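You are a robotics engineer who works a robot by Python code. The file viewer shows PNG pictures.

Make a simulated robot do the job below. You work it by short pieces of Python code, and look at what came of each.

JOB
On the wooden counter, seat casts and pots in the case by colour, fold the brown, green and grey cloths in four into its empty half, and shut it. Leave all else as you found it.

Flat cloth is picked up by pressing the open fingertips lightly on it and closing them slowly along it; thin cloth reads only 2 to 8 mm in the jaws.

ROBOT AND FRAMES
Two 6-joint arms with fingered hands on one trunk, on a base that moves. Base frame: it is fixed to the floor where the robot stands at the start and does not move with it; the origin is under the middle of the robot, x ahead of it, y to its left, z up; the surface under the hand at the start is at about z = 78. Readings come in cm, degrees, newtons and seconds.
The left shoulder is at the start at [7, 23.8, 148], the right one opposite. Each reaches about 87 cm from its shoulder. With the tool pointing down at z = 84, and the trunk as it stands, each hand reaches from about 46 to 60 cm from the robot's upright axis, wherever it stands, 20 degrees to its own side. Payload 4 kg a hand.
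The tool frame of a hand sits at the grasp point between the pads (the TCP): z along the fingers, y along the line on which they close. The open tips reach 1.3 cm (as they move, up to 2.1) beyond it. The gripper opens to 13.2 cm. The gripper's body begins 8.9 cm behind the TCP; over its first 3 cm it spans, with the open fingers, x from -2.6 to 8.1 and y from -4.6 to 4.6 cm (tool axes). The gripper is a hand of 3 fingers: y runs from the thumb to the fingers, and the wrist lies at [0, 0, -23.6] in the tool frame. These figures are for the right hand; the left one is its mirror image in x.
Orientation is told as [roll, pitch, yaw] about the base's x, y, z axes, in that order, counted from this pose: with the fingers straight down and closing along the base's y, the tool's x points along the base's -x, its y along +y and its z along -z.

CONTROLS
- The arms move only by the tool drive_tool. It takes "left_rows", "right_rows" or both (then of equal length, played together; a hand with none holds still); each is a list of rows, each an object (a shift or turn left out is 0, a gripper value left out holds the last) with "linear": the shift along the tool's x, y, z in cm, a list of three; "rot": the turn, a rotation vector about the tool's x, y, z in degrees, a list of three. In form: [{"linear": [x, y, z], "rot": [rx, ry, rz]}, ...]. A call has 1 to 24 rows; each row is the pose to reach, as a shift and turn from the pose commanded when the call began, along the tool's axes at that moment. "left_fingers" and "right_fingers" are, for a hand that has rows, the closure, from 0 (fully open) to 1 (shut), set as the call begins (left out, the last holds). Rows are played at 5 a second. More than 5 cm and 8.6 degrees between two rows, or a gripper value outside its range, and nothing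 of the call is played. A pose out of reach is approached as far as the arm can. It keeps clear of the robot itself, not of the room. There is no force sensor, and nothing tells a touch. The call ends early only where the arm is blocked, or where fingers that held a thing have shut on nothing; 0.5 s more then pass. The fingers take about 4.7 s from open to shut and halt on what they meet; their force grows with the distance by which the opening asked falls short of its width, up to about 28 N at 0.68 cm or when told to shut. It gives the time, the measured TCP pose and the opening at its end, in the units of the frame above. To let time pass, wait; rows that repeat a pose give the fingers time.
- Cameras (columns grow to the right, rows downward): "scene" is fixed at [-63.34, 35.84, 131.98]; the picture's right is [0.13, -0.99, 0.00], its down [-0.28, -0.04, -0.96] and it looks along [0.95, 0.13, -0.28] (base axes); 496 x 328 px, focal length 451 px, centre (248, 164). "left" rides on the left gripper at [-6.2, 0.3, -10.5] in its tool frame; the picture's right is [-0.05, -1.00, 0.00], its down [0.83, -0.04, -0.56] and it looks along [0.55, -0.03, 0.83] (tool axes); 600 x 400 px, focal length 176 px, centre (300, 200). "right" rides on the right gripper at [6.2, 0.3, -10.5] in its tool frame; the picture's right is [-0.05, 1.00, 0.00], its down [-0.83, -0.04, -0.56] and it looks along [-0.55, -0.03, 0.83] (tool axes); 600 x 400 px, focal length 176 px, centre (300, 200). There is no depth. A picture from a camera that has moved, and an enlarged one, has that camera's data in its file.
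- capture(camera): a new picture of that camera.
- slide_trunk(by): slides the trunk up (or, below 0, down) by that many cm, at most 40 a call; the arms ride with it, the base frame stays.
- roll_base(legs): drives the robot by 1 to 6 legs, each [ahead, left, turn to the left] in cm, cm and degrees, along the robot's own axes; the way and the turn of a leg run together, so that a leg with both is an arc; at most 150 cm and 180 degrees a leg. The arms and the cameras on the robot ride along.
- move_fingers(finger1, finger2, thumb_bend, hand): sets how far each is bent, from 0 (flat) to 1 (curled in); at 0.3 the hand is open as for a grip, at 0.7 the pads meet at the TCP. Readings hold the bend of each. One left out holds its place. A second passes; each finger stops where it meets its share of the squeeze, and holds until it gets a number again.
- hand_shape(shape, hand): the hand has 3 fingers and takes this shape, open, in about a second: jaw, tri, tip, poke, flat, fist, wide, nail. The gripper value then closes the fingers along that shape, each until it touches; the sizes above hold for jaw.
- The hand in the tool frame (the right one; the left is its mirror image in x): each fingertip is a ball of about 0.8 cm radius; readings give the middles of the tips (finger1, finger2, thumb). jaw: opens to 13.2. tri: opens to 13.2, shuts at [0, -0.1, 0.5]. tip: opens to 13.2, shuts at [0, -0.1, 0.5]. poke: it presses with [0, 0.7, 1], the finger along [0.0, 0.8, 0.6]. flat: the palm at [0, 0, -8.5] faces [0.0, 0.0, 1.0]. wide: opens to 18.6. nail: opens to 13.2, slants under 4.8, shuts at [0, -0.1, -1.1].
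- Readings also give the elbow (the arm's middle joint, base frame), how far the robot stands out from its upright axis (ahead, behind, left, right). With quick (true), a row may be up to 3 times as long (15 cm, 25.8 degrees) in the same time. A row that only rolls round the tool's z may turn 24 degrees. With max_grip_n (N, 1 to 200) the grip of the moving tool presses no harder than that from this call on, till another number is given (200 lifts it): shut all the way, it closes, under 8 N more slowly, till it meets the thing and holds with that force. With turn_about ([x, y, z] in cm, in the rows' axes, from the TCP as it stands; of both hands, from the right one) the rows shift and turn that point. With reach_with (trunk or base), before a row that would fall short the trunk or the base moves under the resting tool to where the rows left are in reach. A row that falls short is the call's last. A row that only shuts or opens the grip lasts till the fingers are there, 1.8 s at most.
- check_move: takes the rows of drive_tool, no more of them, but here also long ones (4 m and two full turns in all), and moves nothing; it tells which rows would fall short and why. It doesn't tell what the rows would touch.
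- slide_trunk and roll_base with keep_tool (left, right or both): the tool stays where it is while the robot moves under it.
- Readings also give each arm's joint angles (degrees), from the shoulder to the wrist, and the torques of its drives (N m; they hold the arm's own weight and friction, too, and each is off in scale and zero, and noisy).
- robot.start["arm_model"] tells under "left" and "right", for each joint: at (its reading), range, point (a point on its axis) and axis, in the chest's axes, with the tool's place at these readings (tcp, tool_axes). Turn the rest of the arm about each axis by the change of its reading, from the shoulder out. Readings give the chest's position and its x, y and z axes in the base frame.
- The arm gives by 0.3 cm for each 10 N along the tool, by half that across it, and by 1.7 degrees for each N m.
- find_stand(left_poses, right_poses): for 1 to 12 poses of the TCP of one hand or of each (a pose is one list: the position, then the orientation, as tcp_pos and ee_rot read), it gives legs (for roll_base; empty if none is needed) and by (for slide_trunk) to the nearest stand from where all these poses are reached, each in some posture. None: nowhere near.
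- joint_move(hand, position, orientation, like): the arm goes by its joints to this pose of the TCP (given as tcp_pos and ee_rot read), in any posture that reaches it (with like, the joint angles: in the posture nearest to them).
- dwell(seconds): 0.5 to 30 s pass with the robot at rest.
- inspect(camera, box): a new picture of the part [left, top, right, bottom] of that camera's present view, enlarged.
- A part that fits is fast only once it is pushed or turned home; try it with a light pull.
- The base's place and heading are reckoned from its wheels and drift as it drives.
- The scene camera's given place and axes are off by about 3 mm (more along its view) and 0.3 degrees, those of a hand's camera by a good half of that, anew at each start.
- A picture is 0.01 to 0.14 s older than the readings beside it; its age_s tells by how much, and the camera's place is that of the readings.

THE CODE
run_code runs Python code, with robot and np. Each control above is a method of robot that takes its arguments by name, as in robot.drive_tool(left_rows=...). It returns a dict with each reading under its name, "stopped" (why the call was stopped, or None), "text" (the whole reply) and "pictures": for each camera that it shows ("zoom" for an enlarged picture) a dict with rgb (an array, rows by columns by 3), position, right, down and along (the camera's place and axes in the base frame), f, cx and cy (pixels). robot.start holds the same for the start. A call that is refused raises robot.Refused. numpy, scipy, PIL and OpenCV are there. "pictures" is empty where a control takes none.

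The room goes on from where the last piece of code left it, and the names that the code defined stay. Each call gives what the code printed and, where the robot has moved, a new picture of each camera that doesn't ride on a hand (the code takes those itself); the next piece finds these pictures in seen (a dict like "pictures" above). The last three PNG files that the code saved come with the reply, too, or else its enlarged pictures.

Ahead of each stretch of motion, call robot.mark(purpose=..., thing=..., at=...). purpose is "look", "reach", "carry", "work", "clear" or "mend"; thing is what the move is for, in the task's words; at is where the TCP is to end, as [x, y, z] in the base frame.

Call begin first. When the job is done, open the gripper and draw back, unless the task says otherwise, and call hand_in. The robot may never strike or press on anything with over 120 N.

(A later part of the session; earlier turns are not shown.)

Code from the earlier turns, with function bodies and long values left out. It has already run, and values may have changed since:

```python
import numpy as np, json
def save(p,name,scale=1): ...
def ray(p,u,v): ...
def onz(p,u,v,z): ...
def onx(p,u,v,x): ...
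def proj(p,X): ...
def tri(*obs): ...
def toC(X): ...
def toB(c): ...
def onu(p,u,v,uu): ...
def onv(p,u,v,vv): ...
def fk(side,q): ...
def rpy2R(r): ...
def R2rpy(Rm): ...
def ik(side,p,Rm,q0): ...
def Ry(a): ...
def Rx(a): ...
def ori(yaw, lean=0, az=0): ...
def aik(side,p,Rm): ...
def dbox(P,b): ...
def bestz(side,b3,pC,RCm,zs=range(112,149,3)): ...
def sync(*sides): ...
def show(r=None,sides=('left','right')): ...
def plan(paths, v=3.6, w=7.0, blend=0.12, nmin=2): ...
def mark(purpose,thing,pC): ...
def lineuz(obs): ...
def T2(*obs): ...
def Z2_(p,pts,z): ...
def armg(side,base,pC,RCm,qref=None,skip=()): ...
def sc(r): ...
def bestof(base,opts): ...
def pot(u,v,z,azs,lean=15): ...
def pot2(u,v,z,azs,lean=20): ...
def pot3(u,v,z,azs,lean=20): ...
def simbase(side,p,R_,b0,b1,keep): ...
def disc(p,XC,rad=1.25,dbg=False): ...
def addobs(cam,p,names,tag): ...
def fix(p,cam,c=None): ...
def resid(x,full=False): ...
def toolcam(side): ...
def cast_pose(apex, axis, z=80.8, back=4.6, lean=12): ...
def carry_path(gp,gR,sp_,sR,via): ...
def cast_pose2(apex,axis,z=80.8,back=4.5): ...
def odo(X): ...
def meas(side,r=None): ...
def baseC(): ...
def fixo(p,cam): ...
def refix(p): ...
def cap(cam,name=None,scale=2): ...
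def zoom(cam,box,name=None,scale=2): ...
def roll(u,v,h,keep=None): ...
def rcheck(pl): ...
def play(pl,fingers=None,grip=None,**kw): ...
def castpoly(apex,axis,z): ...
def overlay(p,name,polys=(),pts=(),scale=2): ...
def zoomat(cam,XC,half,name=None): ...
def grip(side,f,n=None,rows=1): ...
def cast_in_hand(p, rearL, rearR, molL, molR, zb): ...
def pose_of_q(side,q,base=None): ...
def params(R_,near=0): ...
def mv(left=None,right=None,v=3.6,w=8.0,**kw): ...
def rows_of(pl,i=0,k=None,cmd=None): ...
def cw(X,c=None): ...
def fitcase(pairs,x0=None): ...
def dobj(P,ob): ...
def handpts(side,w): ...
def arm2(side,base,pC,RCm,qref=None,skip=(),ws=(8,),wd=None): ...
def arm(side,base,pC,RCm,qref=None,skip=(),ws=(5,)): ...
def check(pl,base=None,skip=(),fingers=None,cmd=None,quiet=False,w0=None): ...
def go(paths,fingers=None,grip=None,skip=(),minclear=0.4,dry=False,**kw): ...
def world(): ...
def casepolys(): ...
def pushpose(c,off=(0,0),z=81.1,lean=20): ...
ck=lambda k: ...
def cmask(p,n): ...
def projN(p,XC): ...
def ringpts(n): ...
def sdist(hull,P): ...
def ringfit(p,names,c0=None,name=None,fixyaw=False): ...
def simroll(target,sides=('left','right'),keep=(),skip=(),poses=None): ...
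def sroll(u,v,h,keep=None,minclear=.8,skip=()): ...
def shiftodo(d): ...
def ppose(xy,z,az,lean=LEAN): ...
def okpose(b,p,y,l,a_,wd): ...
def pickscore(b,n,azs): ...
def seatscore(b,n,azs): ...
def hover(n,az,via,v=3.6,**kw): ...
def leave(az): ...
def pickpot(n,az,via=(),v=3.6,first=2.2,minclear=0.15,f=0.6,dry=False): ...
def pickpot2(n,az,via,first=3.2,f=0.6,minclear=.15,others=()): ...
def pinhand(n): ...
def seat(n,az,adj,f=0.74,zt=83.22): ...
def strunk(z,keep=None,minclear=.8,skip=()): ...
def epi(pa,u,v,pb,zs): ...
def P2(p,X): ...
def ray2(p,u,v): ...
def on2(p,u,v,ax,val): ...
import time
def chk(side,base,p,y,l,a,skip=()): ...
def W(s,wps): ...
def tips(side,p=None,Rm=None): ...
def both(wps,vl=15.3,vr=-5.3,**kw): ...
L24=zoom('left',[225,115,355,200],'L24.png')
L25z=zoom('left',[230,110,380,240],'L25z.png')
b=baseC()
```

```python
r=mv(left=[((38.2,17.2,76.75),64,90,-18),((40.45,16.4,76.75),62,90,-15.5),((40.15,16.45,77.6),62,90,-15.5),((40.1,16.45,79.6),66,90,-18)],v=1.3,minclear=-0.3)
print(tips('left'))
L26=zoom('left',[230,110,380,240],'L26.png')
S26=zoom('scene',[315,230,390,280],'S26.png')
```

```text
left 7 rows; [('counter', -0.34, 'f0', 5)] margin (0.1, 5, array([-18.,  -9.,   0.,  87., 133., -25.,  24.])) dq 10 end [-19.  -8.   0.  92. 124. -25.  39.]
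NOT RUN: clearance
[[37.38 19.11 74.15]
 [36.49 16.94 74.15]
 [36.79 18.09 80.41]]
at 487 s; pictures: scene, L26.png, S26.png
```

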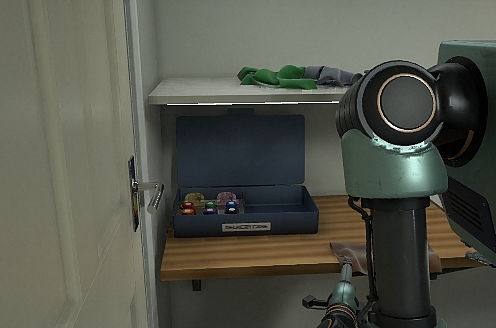

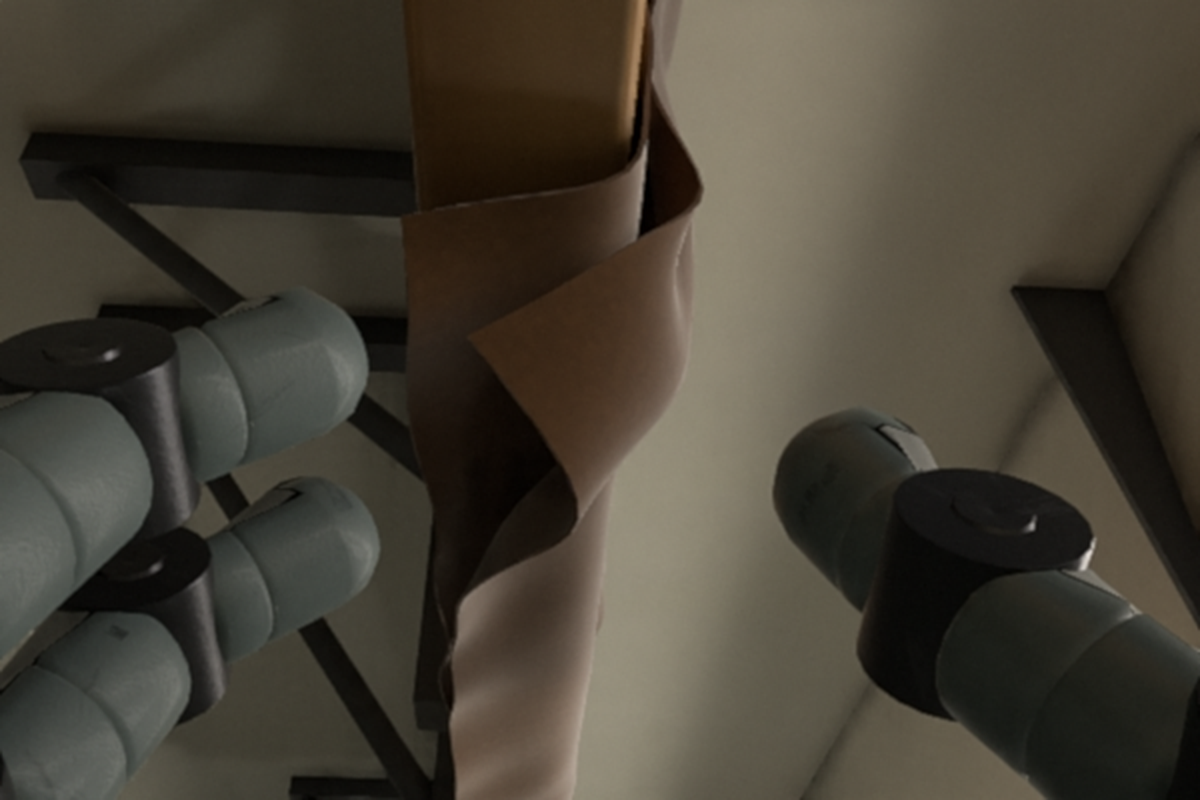

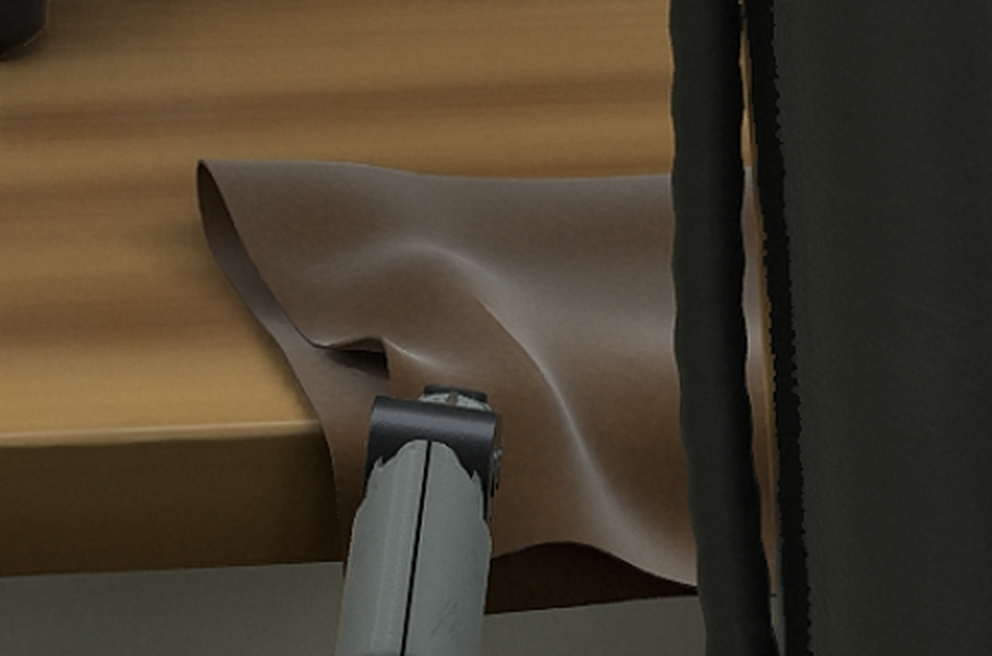

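```python
r=mv(left=[((38.2,17.2,76.75),64,90,-18),((40.45,16.4,76.75),62,90,-16),((40.12,16.45,77.6),62,90,-16),((40.08,16.45,79.6),66,90,-19)],v=1.3,minclear=-0.4)
print(tips('left'))
L26=zoom('left',[230,110,380,240],'L26.png')
S26=zoom('scene',[315,230,390,280],'S26.png')
```

```text
left 7 rows; [('counter', -0.32, 'f0', 5)] margin (0.8, 5, array([-18.,  -8.,   0.,  87., 132., -26.,  25.])) dq 12 end [-19.  -7.   0.  92. 123. -25.  42.]
t 489.0 stopped None base [-11.    4.9  -0.  122.6]
  left [40.12 16.52 79.27] z [ 0.95 -0.32 -0.01] y [ 0.02  0.08 -1.  ] w 5.28 q [-18.9, -7.6, 0.0, 91.9, 121.9, -25.1, 42.7] err [ 0.04  0.07 -0.33]
[[41.17 17.81 75.11]
 [40.26 15.54 76.09]
 [40.4  16.17 82.43]]
at 489 s; pictures: scene, L26.png, S26.png
```

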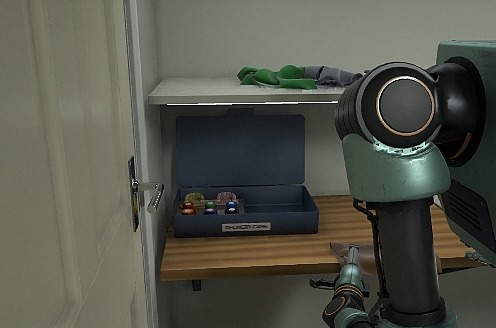

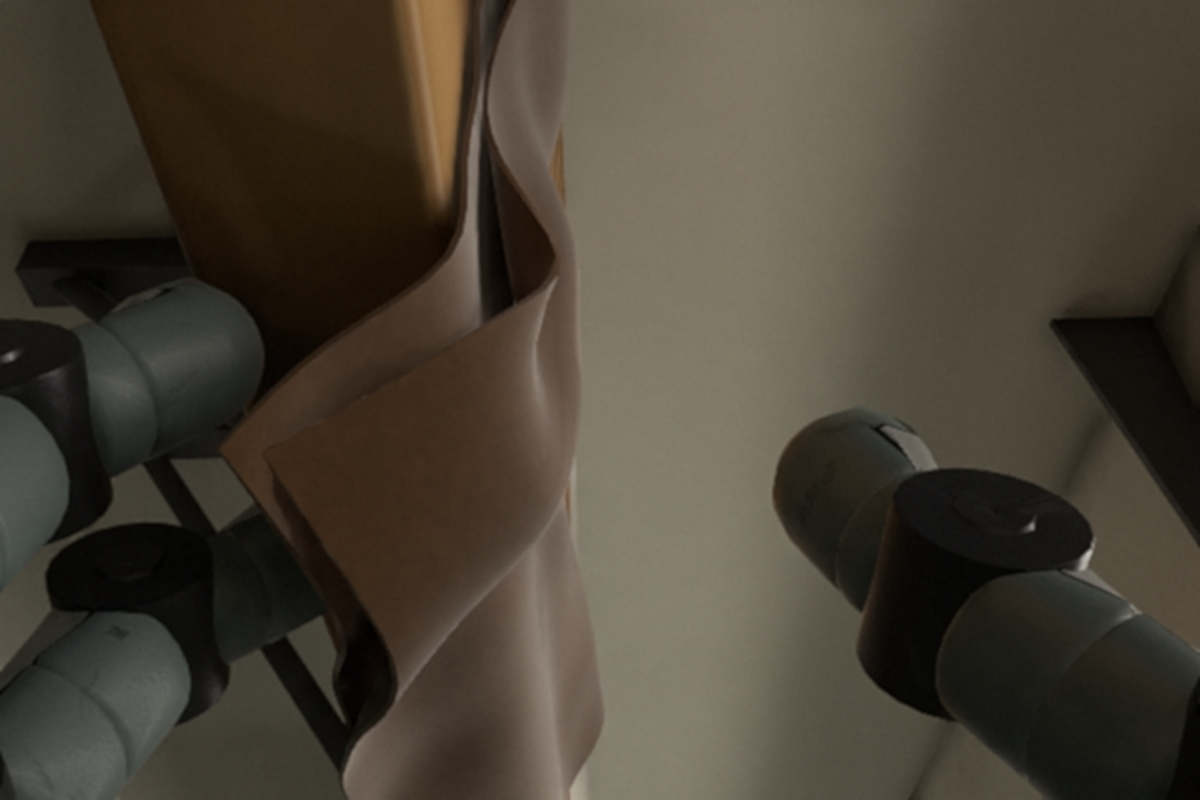

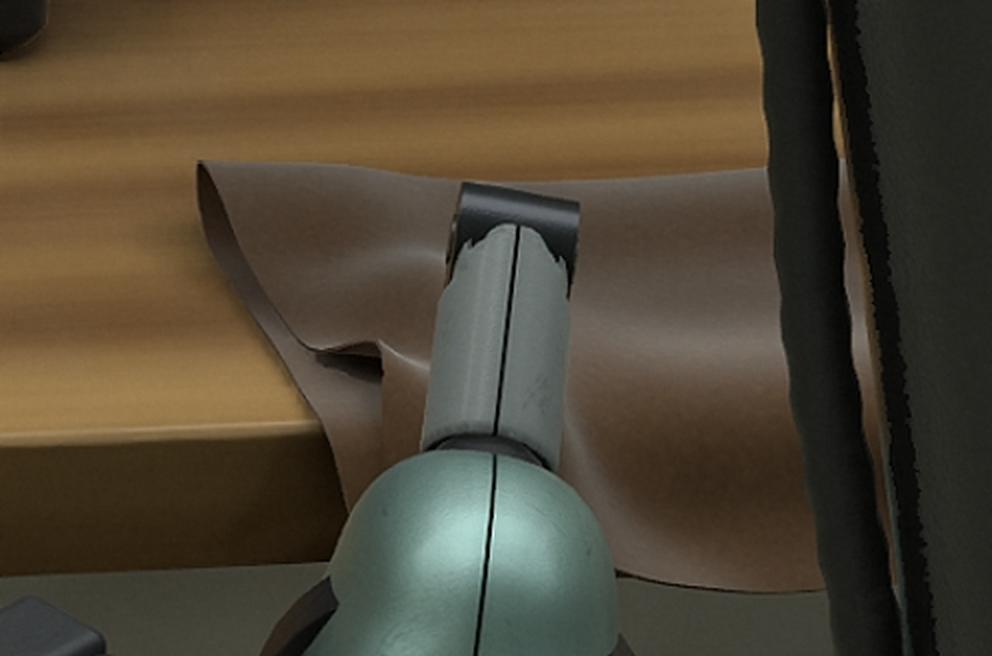

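```python
r=mv(left=[((39.7,16.5,79.4),64,90,-22),((39.55,16.55,79.6),54,90,-36)],v=1.0,minclear=-0.4)
print(tips('left'))
L27=zoom('left',[230,110,380,240],'L27.png')
```

```text
left 4 rows; [('counter', -0.11, 'f0', 1)] margin (4.9, 1, array([-19.,  -6.,   0.,  92., 121., -27.,  45.])) dq 10 end [-14.   3.   0.  89. 113. -39.  65.]
t 490.6 stopped None base [-11.1   4.9  -0.  122.7]
  left [39.6  16.5  79.61] z [ 0.81 -0.59  0.  ] y [ 0. -0. -1.] w 4.58 q [-14.2, 2.8, 0.0, 88.8, 113.2, -38.8, 64.8] err [ 0.05 -0.05  0.01]
[[40.65 17.22 76.56]
 [39.32 15.28 76.52]
 [39.9  16.33 82.78]]
at 491 s; pictures: scene, L27.png
```

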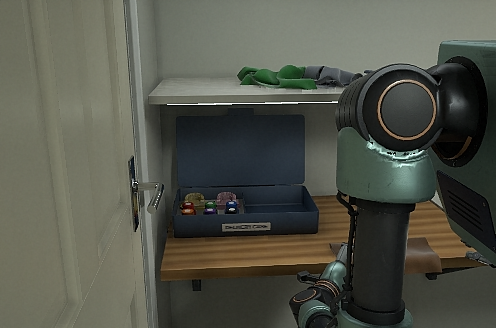

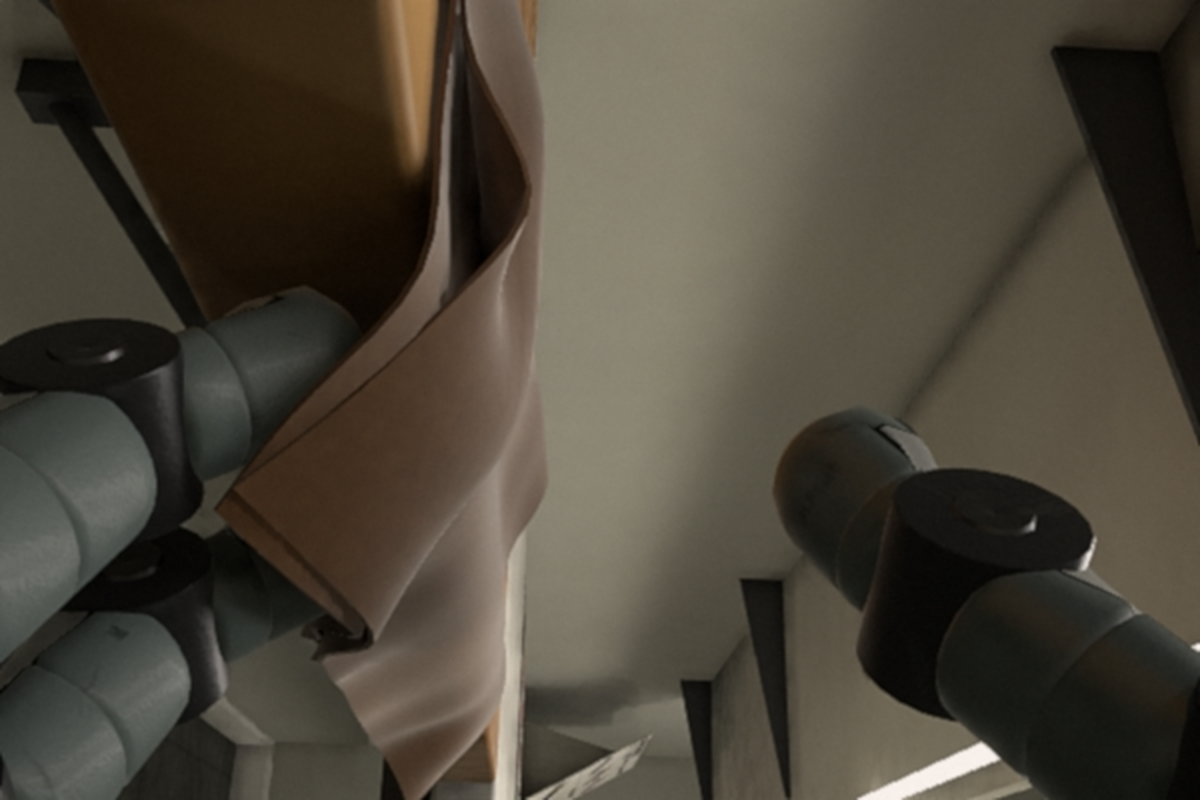

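```python
mark('work','brown cloth',(39.6,16.55,78.8))
r=mv(left=[((39.62,16.55,78.8),53,90,-37)],v=0.25,minclear=-0.4,fingers={'left':1.0},grip=25)
r=grip('left',1,25)
L28=zoom('left',[230,110,380,240],'L28.png')
b=baseC()
for p,y,l,a in [((39.3,15.5,83),35,80,-38),((38.5,13,92),-25,60,-48),((36.5,10.5,98),-80,52,-68),((36,10,97),-90,50,-75),((36,10,97),-90,45,-80),((36,10,95),-90,50,-70),((36,10,95),-90,55,-60)]:
    print(p,y,l,a,chk('left',b,p,y,l,a))
for p,y,l,a in [((33,-12,92),-90,60,65),((36,0,92),-90,55,70),((36,0,92),-90,65,65),((36,1,90),-90,70,65)]:
    print(p,y,l,a,chk('right',b,p,y,l,a))
```

```text
left 5 rows; [('counter', 0.06, 'f0', 5)] margin (24.0, 1, array([-14.,   3.,   0.,  88., 114., -39.,  64.])) dq 2 end [-13.   4.   0.  86. 115. -40.  63.]
t 492.3 stopped None base [-11.1   4.9  -0.  122.7]
  left [39.65 16.56 78.86] z [ 0.8 -0.6 -0. ] y [-0. -0. -1.] w 1.23 q [-13.3, 3.3, 0.0, 86.6, 114.1, -40.2, 63.8] err [0.03 0.01 0.06]
t 493.3 left w 0.0 tips [[-1.27, 0.65, 0.67], [1.17, 0.77, 0.62], [0.03, -0.77, 0.6]] pos [39.67 16.55 78.86]
(39.3, 15.5, 83) 35 80 -38 (array([-16.,   3.,   0., 104.,  79., -38.,  83.]), 23.4, 1.53, ('counter', 'f0'))
(38.5, 13, 92) -25 60 -48 (array([ -5.,  -1.,   0., 125.,  41., -76.,  71.]), 15.8, 10.98, ('counter', 'f0'))
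(36.5, 10.5, 98) -80 52 -68 (array([  12.,   -2.,    0.,  124.,   47., -105.,   35.]), 10.5, 14.34, ('shelf', 'palm'))
(36, 10, 97) -90 50 -75 (array([  14.,   -3.,    0.,  120.,   48., -109.,   27.]), 6.3, 12.81, ('shelf', 'wrist'))
(36, 10, 97) -90 45 -80 (array([  19.,   -6.,    0.,  117.,   44., -116.,   28.]), -1.4, 10.77, ('shelf', 'wrist'))
(36, 10, 95) -90 50 -70 (array([  10.,   -5.,    0.,  121.,   43., -105.,   22.]), 8.4, 14.78, ('shelf', 'wrist'))
(36, 10, 95) -90 55 -60 (array([  2.,  -6.,   0., 127.,  40., -95.,  15.]), 5.0, 16.57, ('counter', 'f0'))
(33, -12, 92) -90 60 65 (array([-10.,  40.,   0., 122.,  84., -62.,  15.]), 22.3, 14.14, ('counter', 'f0'))
(36, 0, 92) -90 55 70 (array([  5.,  -2.,   0., 118.,  48., -95.,  17.]), 12.6, 13.09, ('counter', 'f0'))
(36, 0, 92) -90 65 65 (array([ -2.,   1.,   0., 119.,  57., -81.,  10.]), 19.7, 13.45, ('counter', 'f0'))
(36, 1, 90) -90 70 65 (array([ -5.,   0.,   0., 114.,  62., -75.,   2.]), 18.0, 11.53, ('counter', 'f0'))
at 494 s; pictures: scene, L28.png
```

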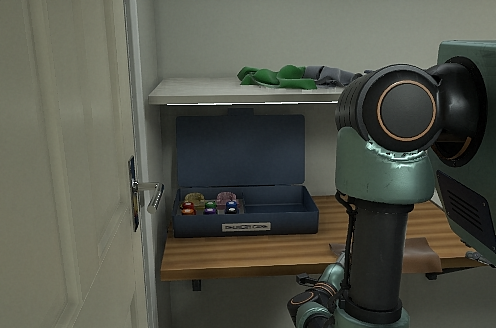

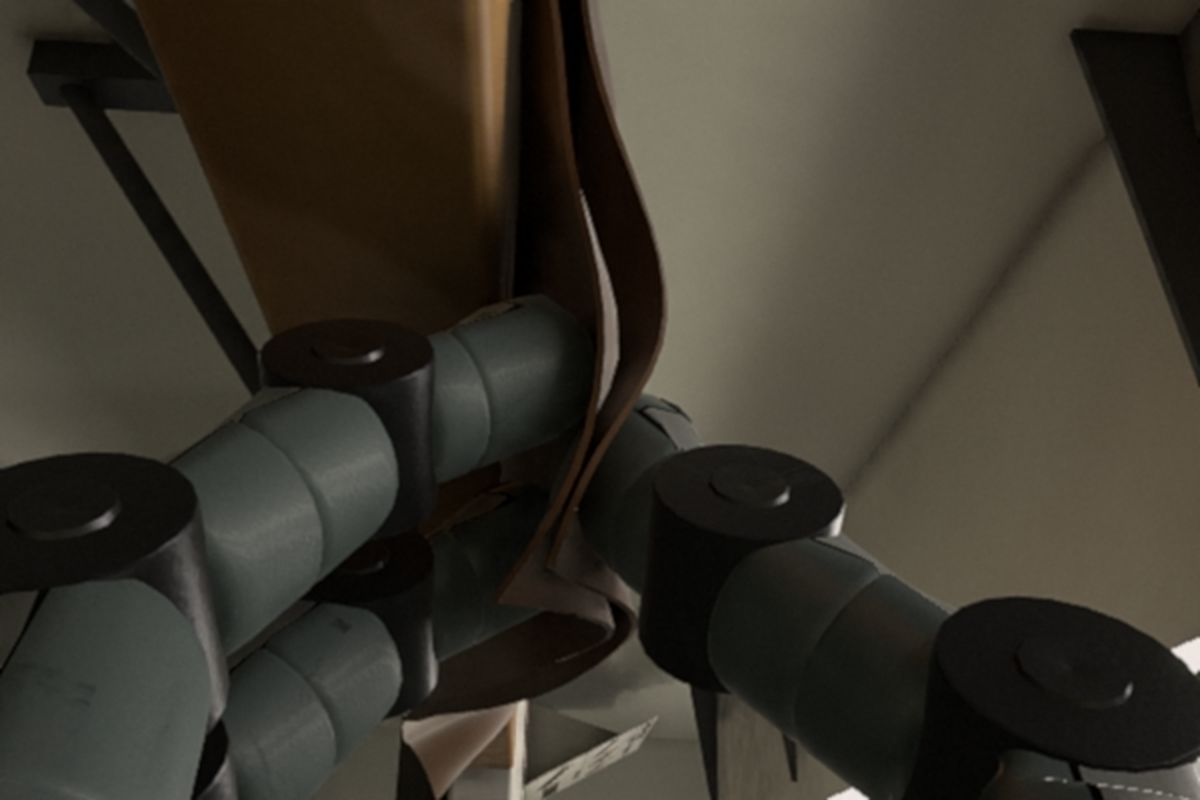

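```python
mark('carry','brown cloth',(37.0,11.5,96))
r=mv(left=[((39.4,15.6,83),38,80,-38),((38.8,13.5,90),-15,64,-46),((37.0,11.5,96),-72,53,-64)],right=[((35,-11,85.5),-90,58,52),((33.5,-12,89),-90,60,58),((33,-11,92),-90,62,65)],v=3.0,w=8,minclear=-0.1)
time.sleep(2)
S29=cap('scene','S29.png');L29=cap('left','L29.png');R29=cap('right','R29.png')
```

```text
left 17 rows; [('counter', 0.23, 'f0', 1)] margin (17.0, 17, array([  8.,   0.,   0., 124.,  46., -98.,  39.])) dq 16 end [  8.   0.   0. 124.  46. -98.  39.]
right 17 rows; [] margin (22.3, 11, array([-13.,  35.,   0., 122.,  77., -58.,  10.])) dq 4 end [-10.  37.   0. 122.  84. -62.  13.]
t 498.1 stopped None base [-11.    4.8  -0.  122.6]
  left [37.06 11.44 96.02] z [ 0.35 -0.72 -0.6 ] y [0.93 0.36 0.11] w 0.0 q [8.0, -0.6, 0.0, 124.1, 46.1, -98.3, 39.1] err [ 0.06 -0.06  0.02]
  right [ 33.04 -11.06  92.03] z [ 0.38  0.8  -0.47] y [ 0.9  -0.2   0.38] w 1.73 q [-10.5, 38.2, 0.0, 122.3, 84.1, -61.0, 13.6] err [ 0.04 -0.06  0.03]
at 500 s; pictures: scene, S29.png, L29.png, R29.png
```

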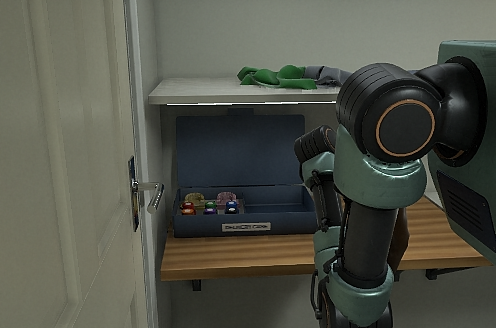

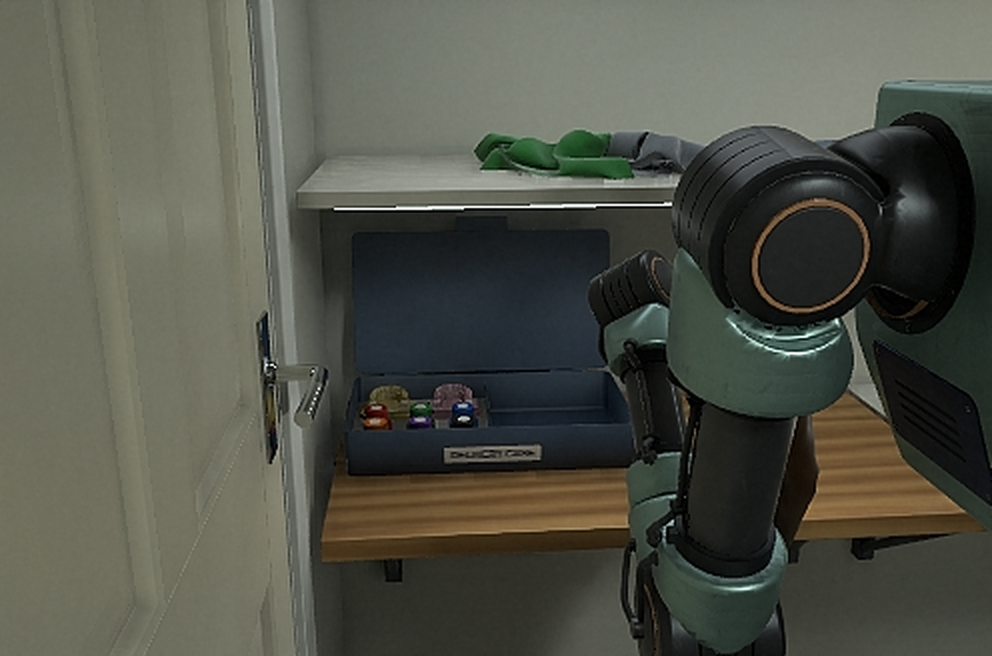

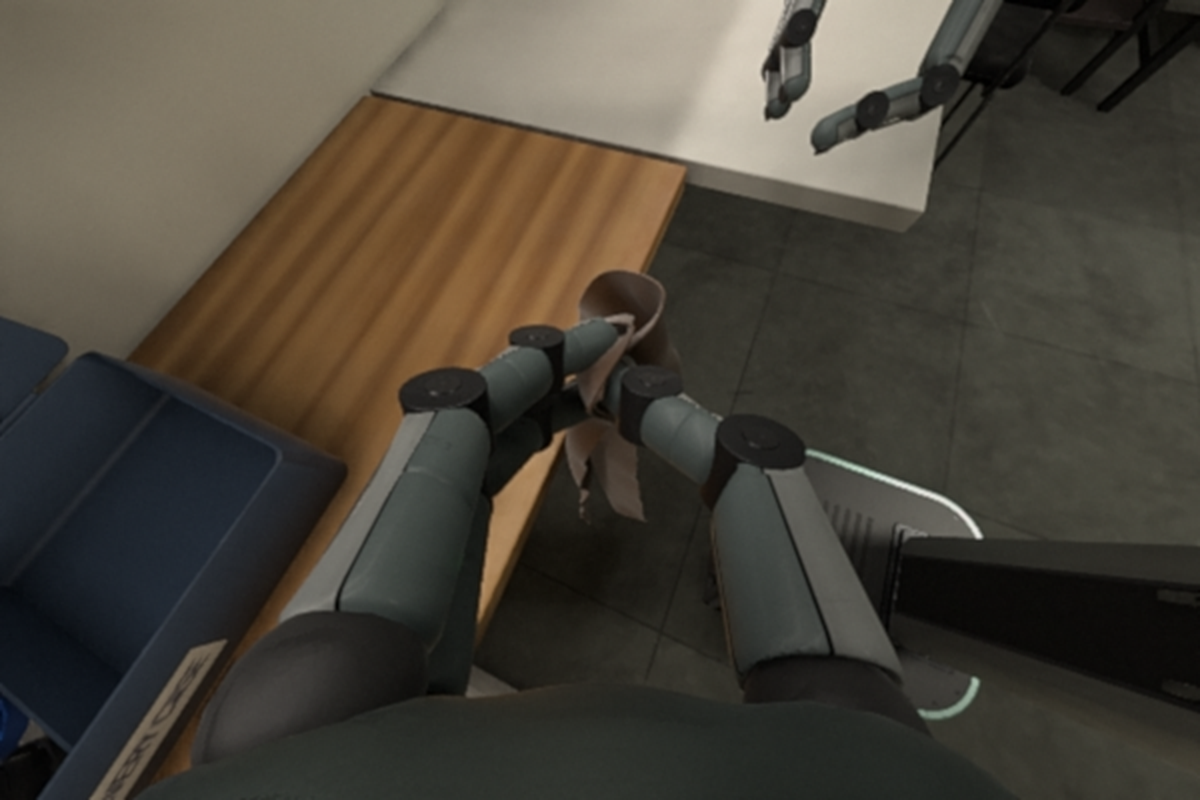

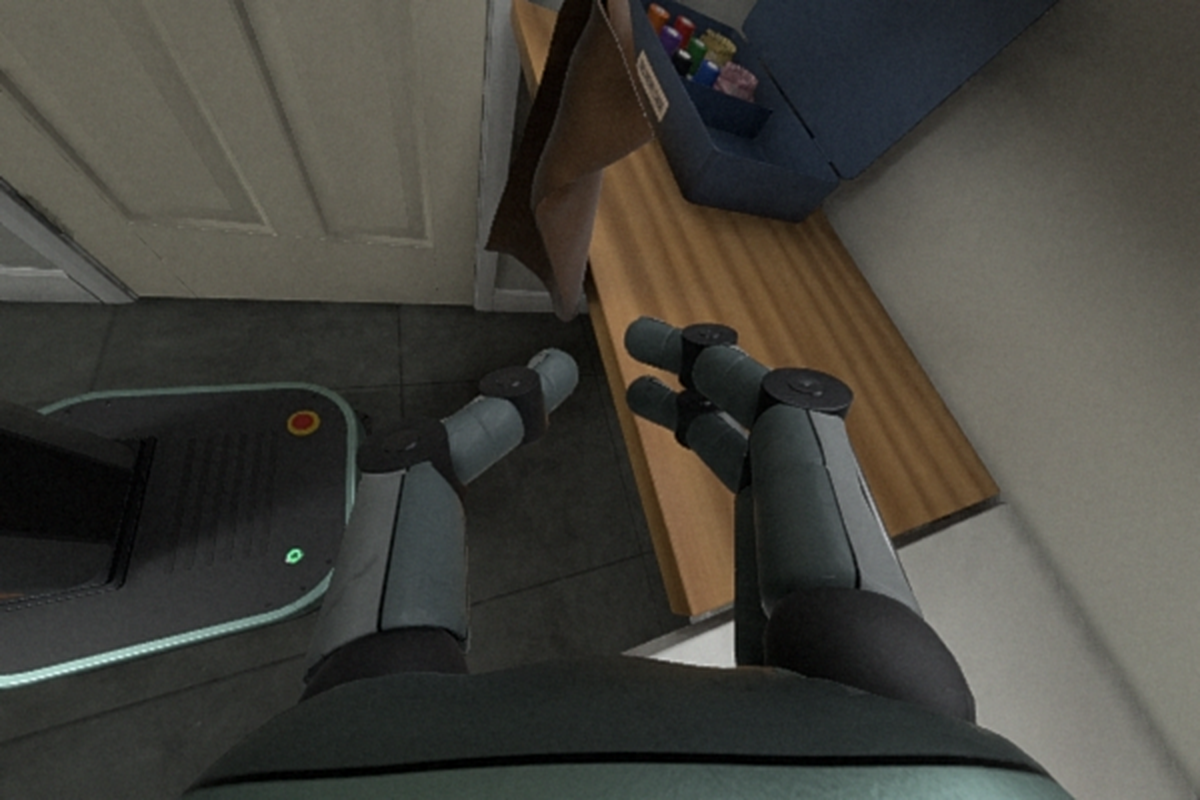

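```python
L30=zoom('left',[255,120,365,200],'L30.png')
R30=zoom('right',[215,0,365,165],'R30.png')
S30=zoom('scene',[365,190,445,280],'S30.png')
```

```text
at 500 s; pictures: L30.png, R30.png, S30.png
```

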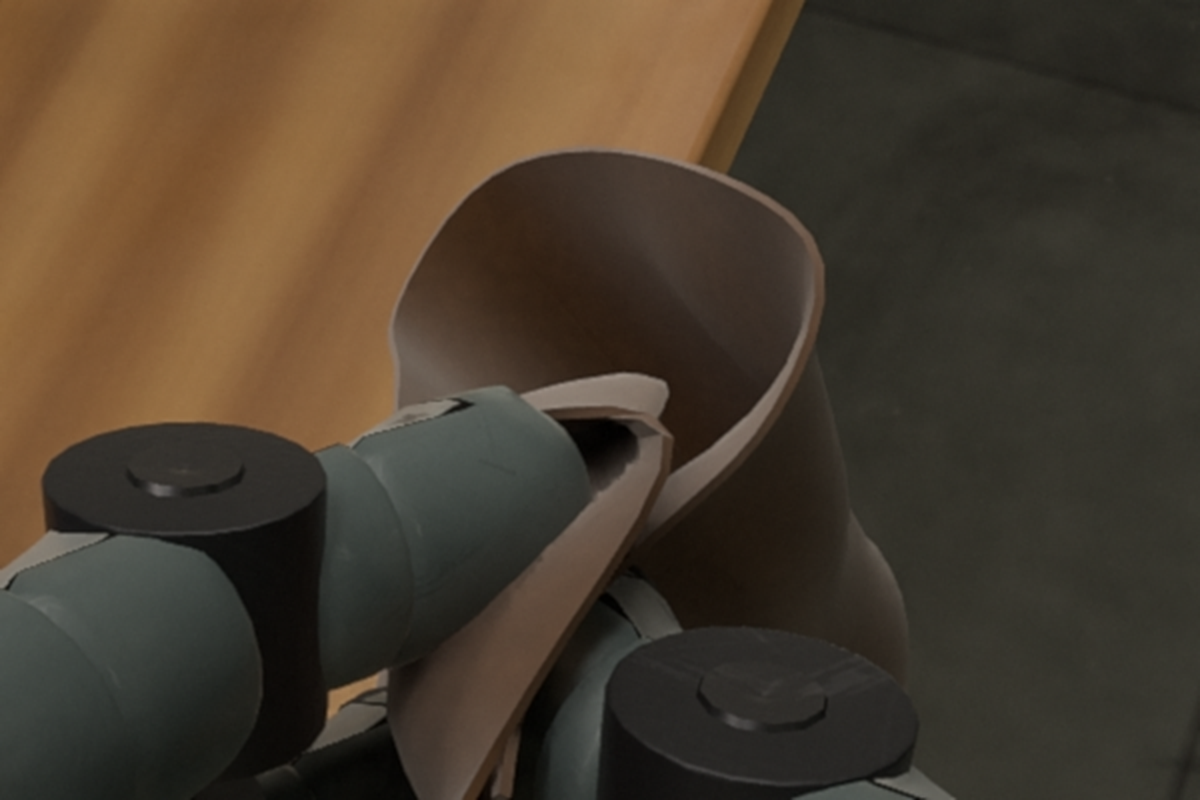

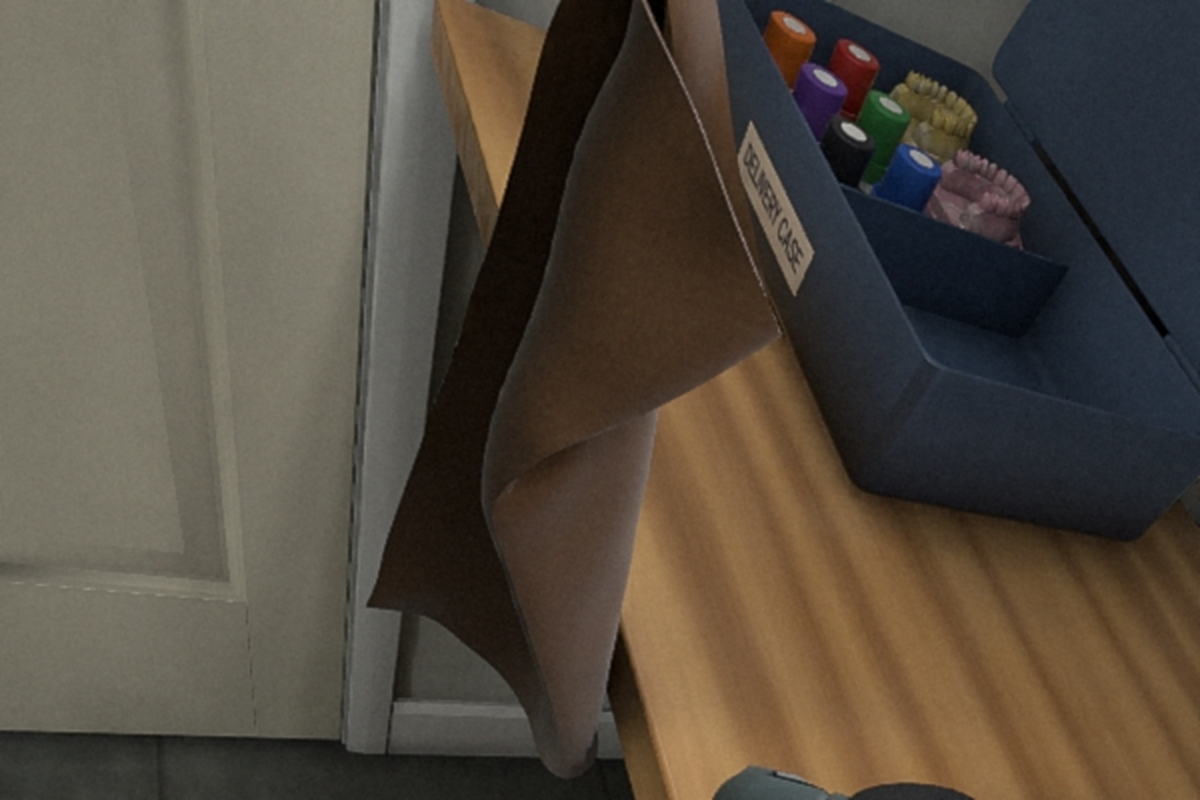

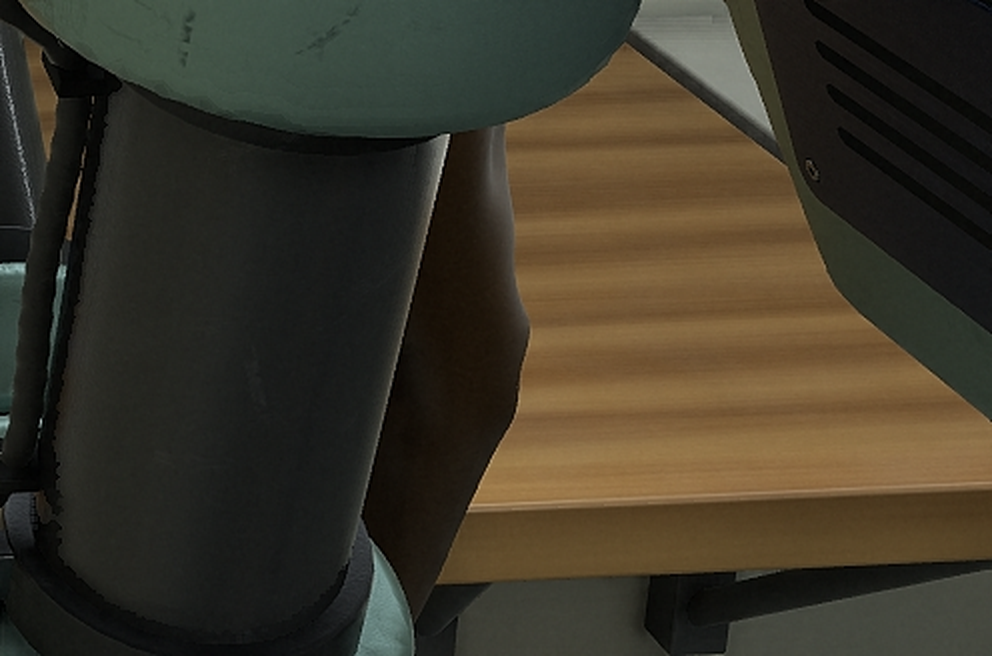

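```python
def match(pA,pt,pB,poly,n=200):
    poly=np.array(poly,float);d=np.r_[0,np.cumsum(np.linalg.norm(np.diff(poly,axis=0),axis=1))]
    best=None
    for t in np.linspace(0,d[-1],n):
        q=(np.interp(t,d,poly[:,0]),np.interp(t,d,poly[:,1]));X,e=T2((pA,*pt),(pB,*q))
        if best is None or e[0]<best[1]: best=(X.round(2),e[0],tuple(np.round(q)))
    return best
poly=[(600,-90),(642,0),(690,100),(740,230),(780,335)]
for pt in [(395,330),(430,240),(500,170),(590,150),(700,165),(790,215),(823,275),(800,370),(740,455),(650,540)]:
    print(pt,match(L30,pt,R30,poly))
print(meas('left')[0])
print([on2(R30,368,606,1,v).round(1) for v in (10,14,18)])
print([on2(R30,570,778,1,v).round(1) for v in (4,8,12)])
print([on2(R30,485,495,1,v).round(1) for v in (2,4,6)], [on2(S30,530,335,0,u).round(1) for u in (34,36,38)])
```

```text
(395, 330) (array([40.38,  7.13, 92.48]), 0.0, (np.float64(747.0), np.float64(248.0)))
(430, 240) (array([40.58,  5.9 , 92.24]), 0.0, (np.float64(763.0), np.float64(292.0)))
(500, 170) (array([40.11,  5.15, 92.61]), 0.0, (np.float64(763.0), np.float64(289.0)))
(590, 150) (array([39.05,  5.34, 93.56]), 0.0, (np.float64(739.0), np.float64(227.0)))
(700, 165) (array([37.73,  6.09, 94.77]), 0.0, (np.float64(698.0), np.float64(120.0)))
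(790, 215) (array([36.71,  6.9 , 95.55]), 0.0, (np.float64(657.0), np.float64(32.0)))
(823, 275) (array([36.24,  7.57, 95.9 ]), 0.0, (np.float64(633.0), np.float64(-18.0)))
(800, 370) (array([36.11,  8.45, 96.  ]), 0.0, (np.float64(619.0), np.float64(-50.0)))
(740, 455) (array([36.29,  9.16, 95.84]), 0.0, (np.float64(618.0), np.float64(-52.0)))
(650, 540) (array([36.71,  9.87, 95.53]), 0.0, (np.float64(624.0), np.float64(-40.0)))
[37.06 11.44 96.02]
[array([32.6, 10. , 77.4]), array([33.3, 14. , 73.6]), array([34. , 18. , 69.8])]
[array([39.9,  4. , 75.2]), array([42.2,  8. , 69.8]), array([44.5, 12. , 64.4])]
[array([33.7,  2. , 88.6]), array([34.3,  4. , 87.1]), array([34.9,  6. , 85.6])] [array([34. ,  5.8, 88.1]), array([36. ,  4.8, 87.1]), array([38. ,  3.8, 86.1])]
at 500 s; pictures: none, as the robot has not moved
```

```python
b=baseC()
for z in (90,86,83):
  for p,y,l,a in [((36.5,15,z),-90,28,-75),((36.5,14,z),-90,32,-75),((36.5,16,z),-90,24,-75),((36.5,14,z),-90,30,-90)]:
    print(p,y,l,a,chk('left',b,p,y,l,a))
  for p,y,l,a in [((37,6,z-6),-90,70,70),((37,6,z-6),-90,60,75),((37,5,z-6),-90,60,75),((37,6,z-6),-90,60,90)]:
    print('   R',p,y,l,a,chk('right',b,p,y,l,a))
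```

```text
(36.5, 15, 90) -90 28 -75 (array([  16.,   -7.,    0.,  114.,   23., -119.,   15.]), -4.5, 10.74, ('counter', 'f0'))
(36.5, 14, 90) -90 32 -75 (array([  15.,   -6.,    0.,  114.,   28., -116.,   16.]), -1.4, 10.74, ('counter', 'f0'))
(36.5, 16, 90) -90 24 -75 (array([  17.,   -8.,    0.,  113.,   18., -122.,   13.]), -7.3, 10.35, ('shelf', 'wrist'))
(36.5, 14, 90) -90 30 -90 (array([  20.,   -6.,    0.,  107.,   29., -122.,   19.]), -7.4, 8.43, ('shelf', 'wrist'))
   R (37, 6, 84) -90 70 70 (array([ -2.,  -8.,   0.,  99.,  59., -75.,  -6.]), 1.3, 5.15, ('counter', 'f0'))
   R (37, 6, 84) -90 60 75 (array([  3., -11.,   0., 101.,  47., -86.,   3.]), -3.4, 4.81, ('counter', 'f0'))
   R (37, 5, 84) -90 60 75 (array([  3.,  -9.,   0., 101.,  49., -86.,   3.]), 0.5, 4.81, ('counter', 'f0'))
   R (37, 6, 84) -90 60 90 (array([ 12.,  -8.,   0.,  89.,  53., -96.,  10.]), 2.6, 4.07, ('counter', 'f0'))
(36.5, 15, 86) -90 28 -75 (array([  12.,   -7.,    0.,  111.,   22., -113.,   12.]), 1.8, 6.81, ('counter', 'f0'))
(36.5, 14, 86) -90 32 -75 (array([  11.,   -6.,    0.,  111.,   27., -110.,   13.]), 4.8, 6.81, ('counter', 'f0'))
(36.5, 16, 86) -90 24 -75 (array([  14.,   -8.,    0.,  110.,   17., -116.,   10.]), -0.9, 6.81, ('counter', 'f0'))
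(36.5, 14, 86) -90 30 -90 (array([  17.,   -5.,    0.,  104.,   28., -117.,   15.]), -1.7, 6.38, ('counter', 'f0'))
   R (37, 6, 80) -90 70 70 (array([ -2.,  -7.,   0.,  92.,  62., -72., -13.]), 3.3, 1.35, ('counter', 'f0'))
   R (37, 6, 80) -90 60 75 (array([  2.,  -9.,   0.,  94.,  49., -81.,  -2.]), -1.1, 1.06, ('counter', 'f0'))
   R (37, 5, 80) -90 60 75 (array([  2.,  -8.,   0.,  94.,  50., -81.,  -2.]), 2.4, 1.06, ('counter', 'f0'))
   R (37, 6, 80) -90 60 90 (array([ 12.,  -7.,   0.,  83.,  53., -92.,   4.]), 4.0, 0.59, ('counter', 'f0'))
(36.5, 15, 83) -90 28 -75 (array([  10.,   -6.,    0.,  108.,   22., -108.,    9.]), 5.3, 3.93, ('counter', 'f0'))
(36.5, 14, 83) -90 32 -75 (array([   9.,   -5.,    0.,  108.,   27., -106.,   10.]), 7.0, 3.93, ('counter', 'f0'))
(36.5, 16, 83) -90 24 -75 (array([  11.,   -7.,    0.,  107.,   17., -111.,    8.]), 3.4, 3.94, ('counter', 'f0'))
(36.5, 14, 83) -90 30 -90 (array([  15.,   -5.,    0.,  101.,   27., -112.,   13.]), 2.7, 3.54, ('counter', 'f0'))
   R (37, 6, 77) -90 70 70 (array([ -1.,  -6.,   0.,  86.,  64., -69., -18.]), 4.6, -0.06, ('counter', 'f1'))
   R (37, 6, 77) -90 60 75 (array([  2.,  -9.,   0.,  89.,  50., -77.,  -6.]), 0.5, -0.36, ('counter', 'f1'))
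   R (37, 5, 77) -90 60 75 (array([  2.,  -7.,   0.,  89.,  52., -78.,  -6.]), 3.7, -0.36, ('counter', 'f1'))
   R (37, 6, 77) -90 60 90 (array([ 12.,  -6.,   0.,  77.,  54., -88.,  -0.]), 5.0, -1.07, ('counter', 'f1'))
at 500 s; pictures: none, as the robot has not moved
```

```python
mark('reach','brown cloth',(35,-4,83))
r=mv(left=[((35.5,13,90),-85,42,-70),((35.2,14.0,86),-90,32,-74)],right=[((33.5,-8,87),-90,63,66),((34.0,-5.5,83.5),-90,64,68)],v=2.6,w=7,fingers={'right':1-4.5/13.2})
time.sleep(2.5)
L31=zoom('left',[240,110,380,260],'L31.png');R31=cap('right','R31.png')
S31=zoom('scene',[365,210,465,320],'S31.png')
```

```text
left 6 rows; [] margin (4.4, 6, array([   9.,   -6.,    0.,  114.,   26., -111.,   12.])) dq 6 end [   9.   -6.    0.  114.   26. -111.   12.]
right 6 rows; [] margin (22.9, 1, array([-10.,  35.,   0., 121.,  83., -63.,  13.])) dq 6 end [ -8.  14.   0. 108.  72. -71.  -1.]
t 501.4 stopped None base [-11.    4.9  -0.  122.7]
  left [35.25 13.98 85.97] z [ 0.15 -0.51 -0.85] y [0.99 0.04 0.15] w 0.0 q [8.4, -6.9, 0.0, 114.3, 25.5, -110.8, 12.1] err [ 0.05 -0.02 -0.03]
  right [33.94 -5.47 83.51] z [ 0.34  0.83 -0.44] y [ 0.92 -0.19  0.34] w 4.47 q [-8.1, 14.6, 0.0, 108.3, 73.0, -71.2, -1.0] err [-0.06  0.03  0.01]
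at 503 s; pictures: scene, L31.png, R31.png, S31.png
```

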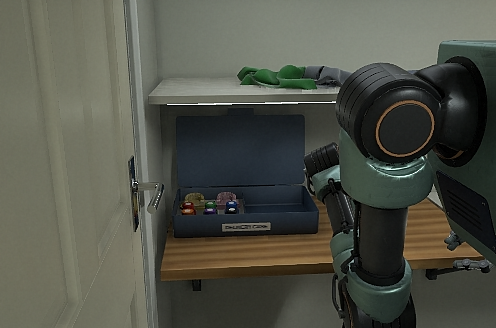

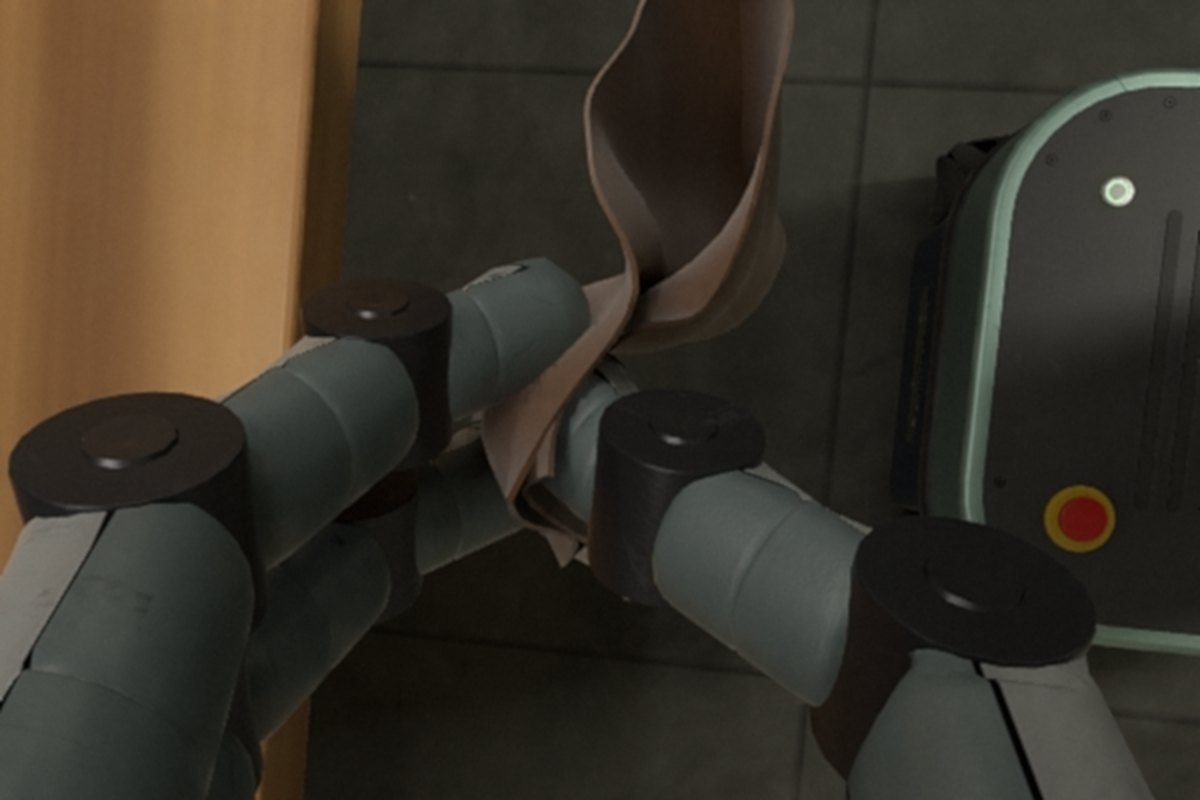

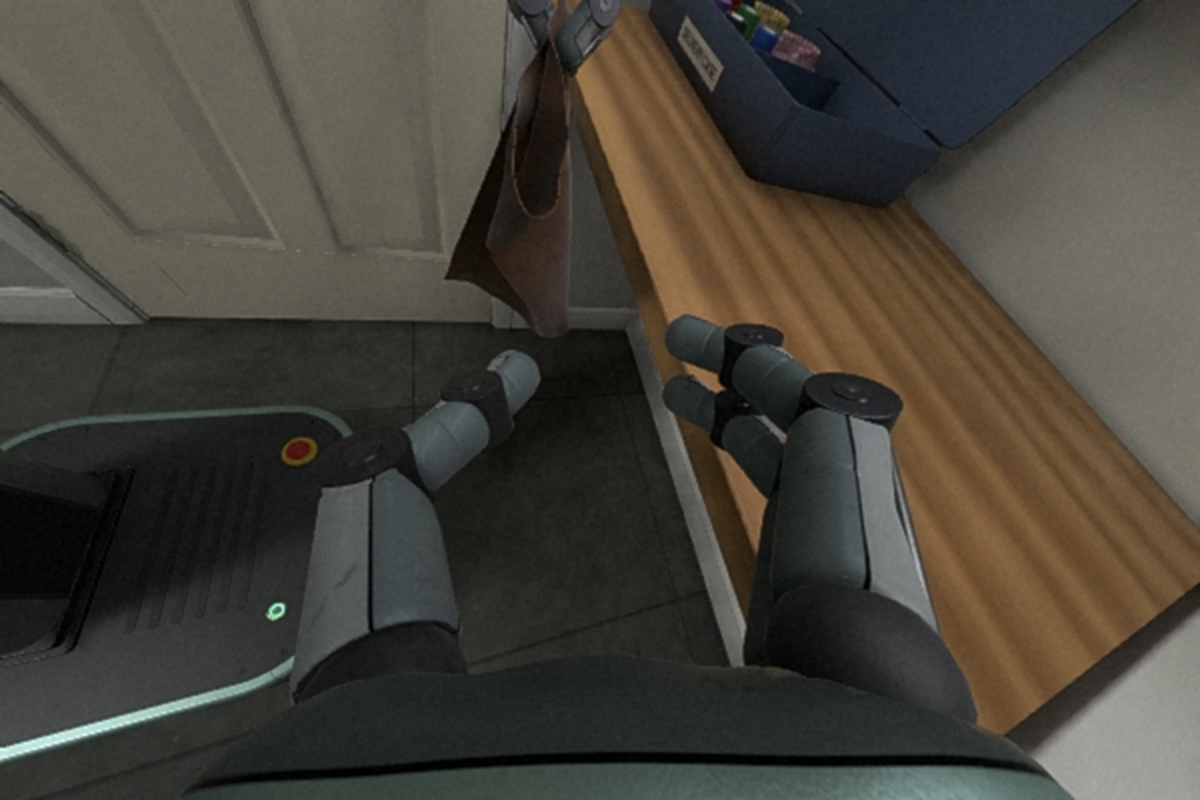

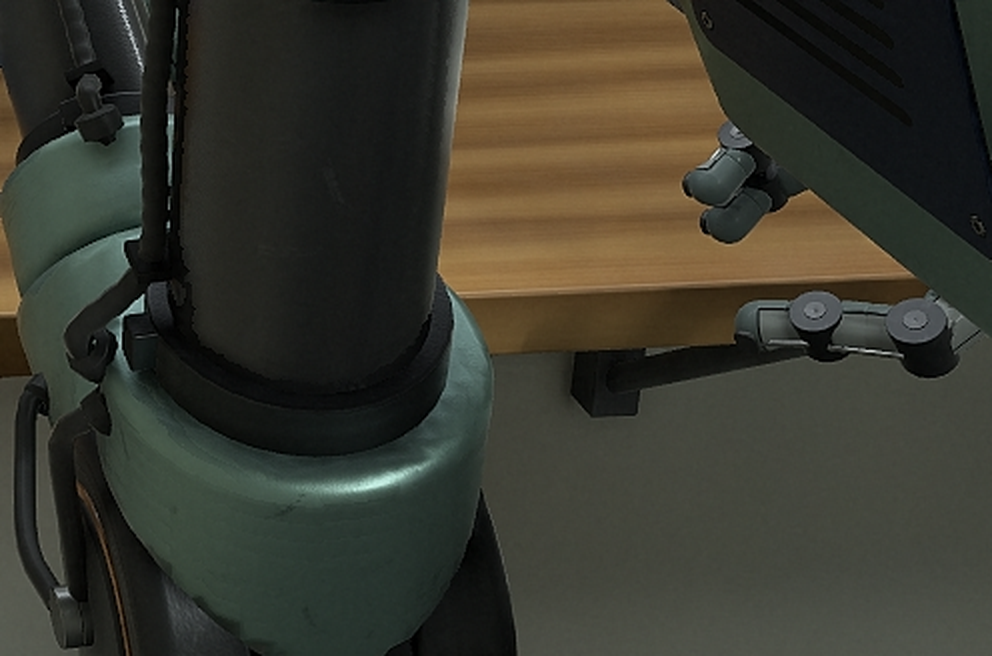

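```python
L32=zoom('left',[265,70,375,190],'L32.png');R32=zoom('right',[215,10,325,175],'R32.png')
```

```text
at 503 s; pictures: L32.png, R32.png
```

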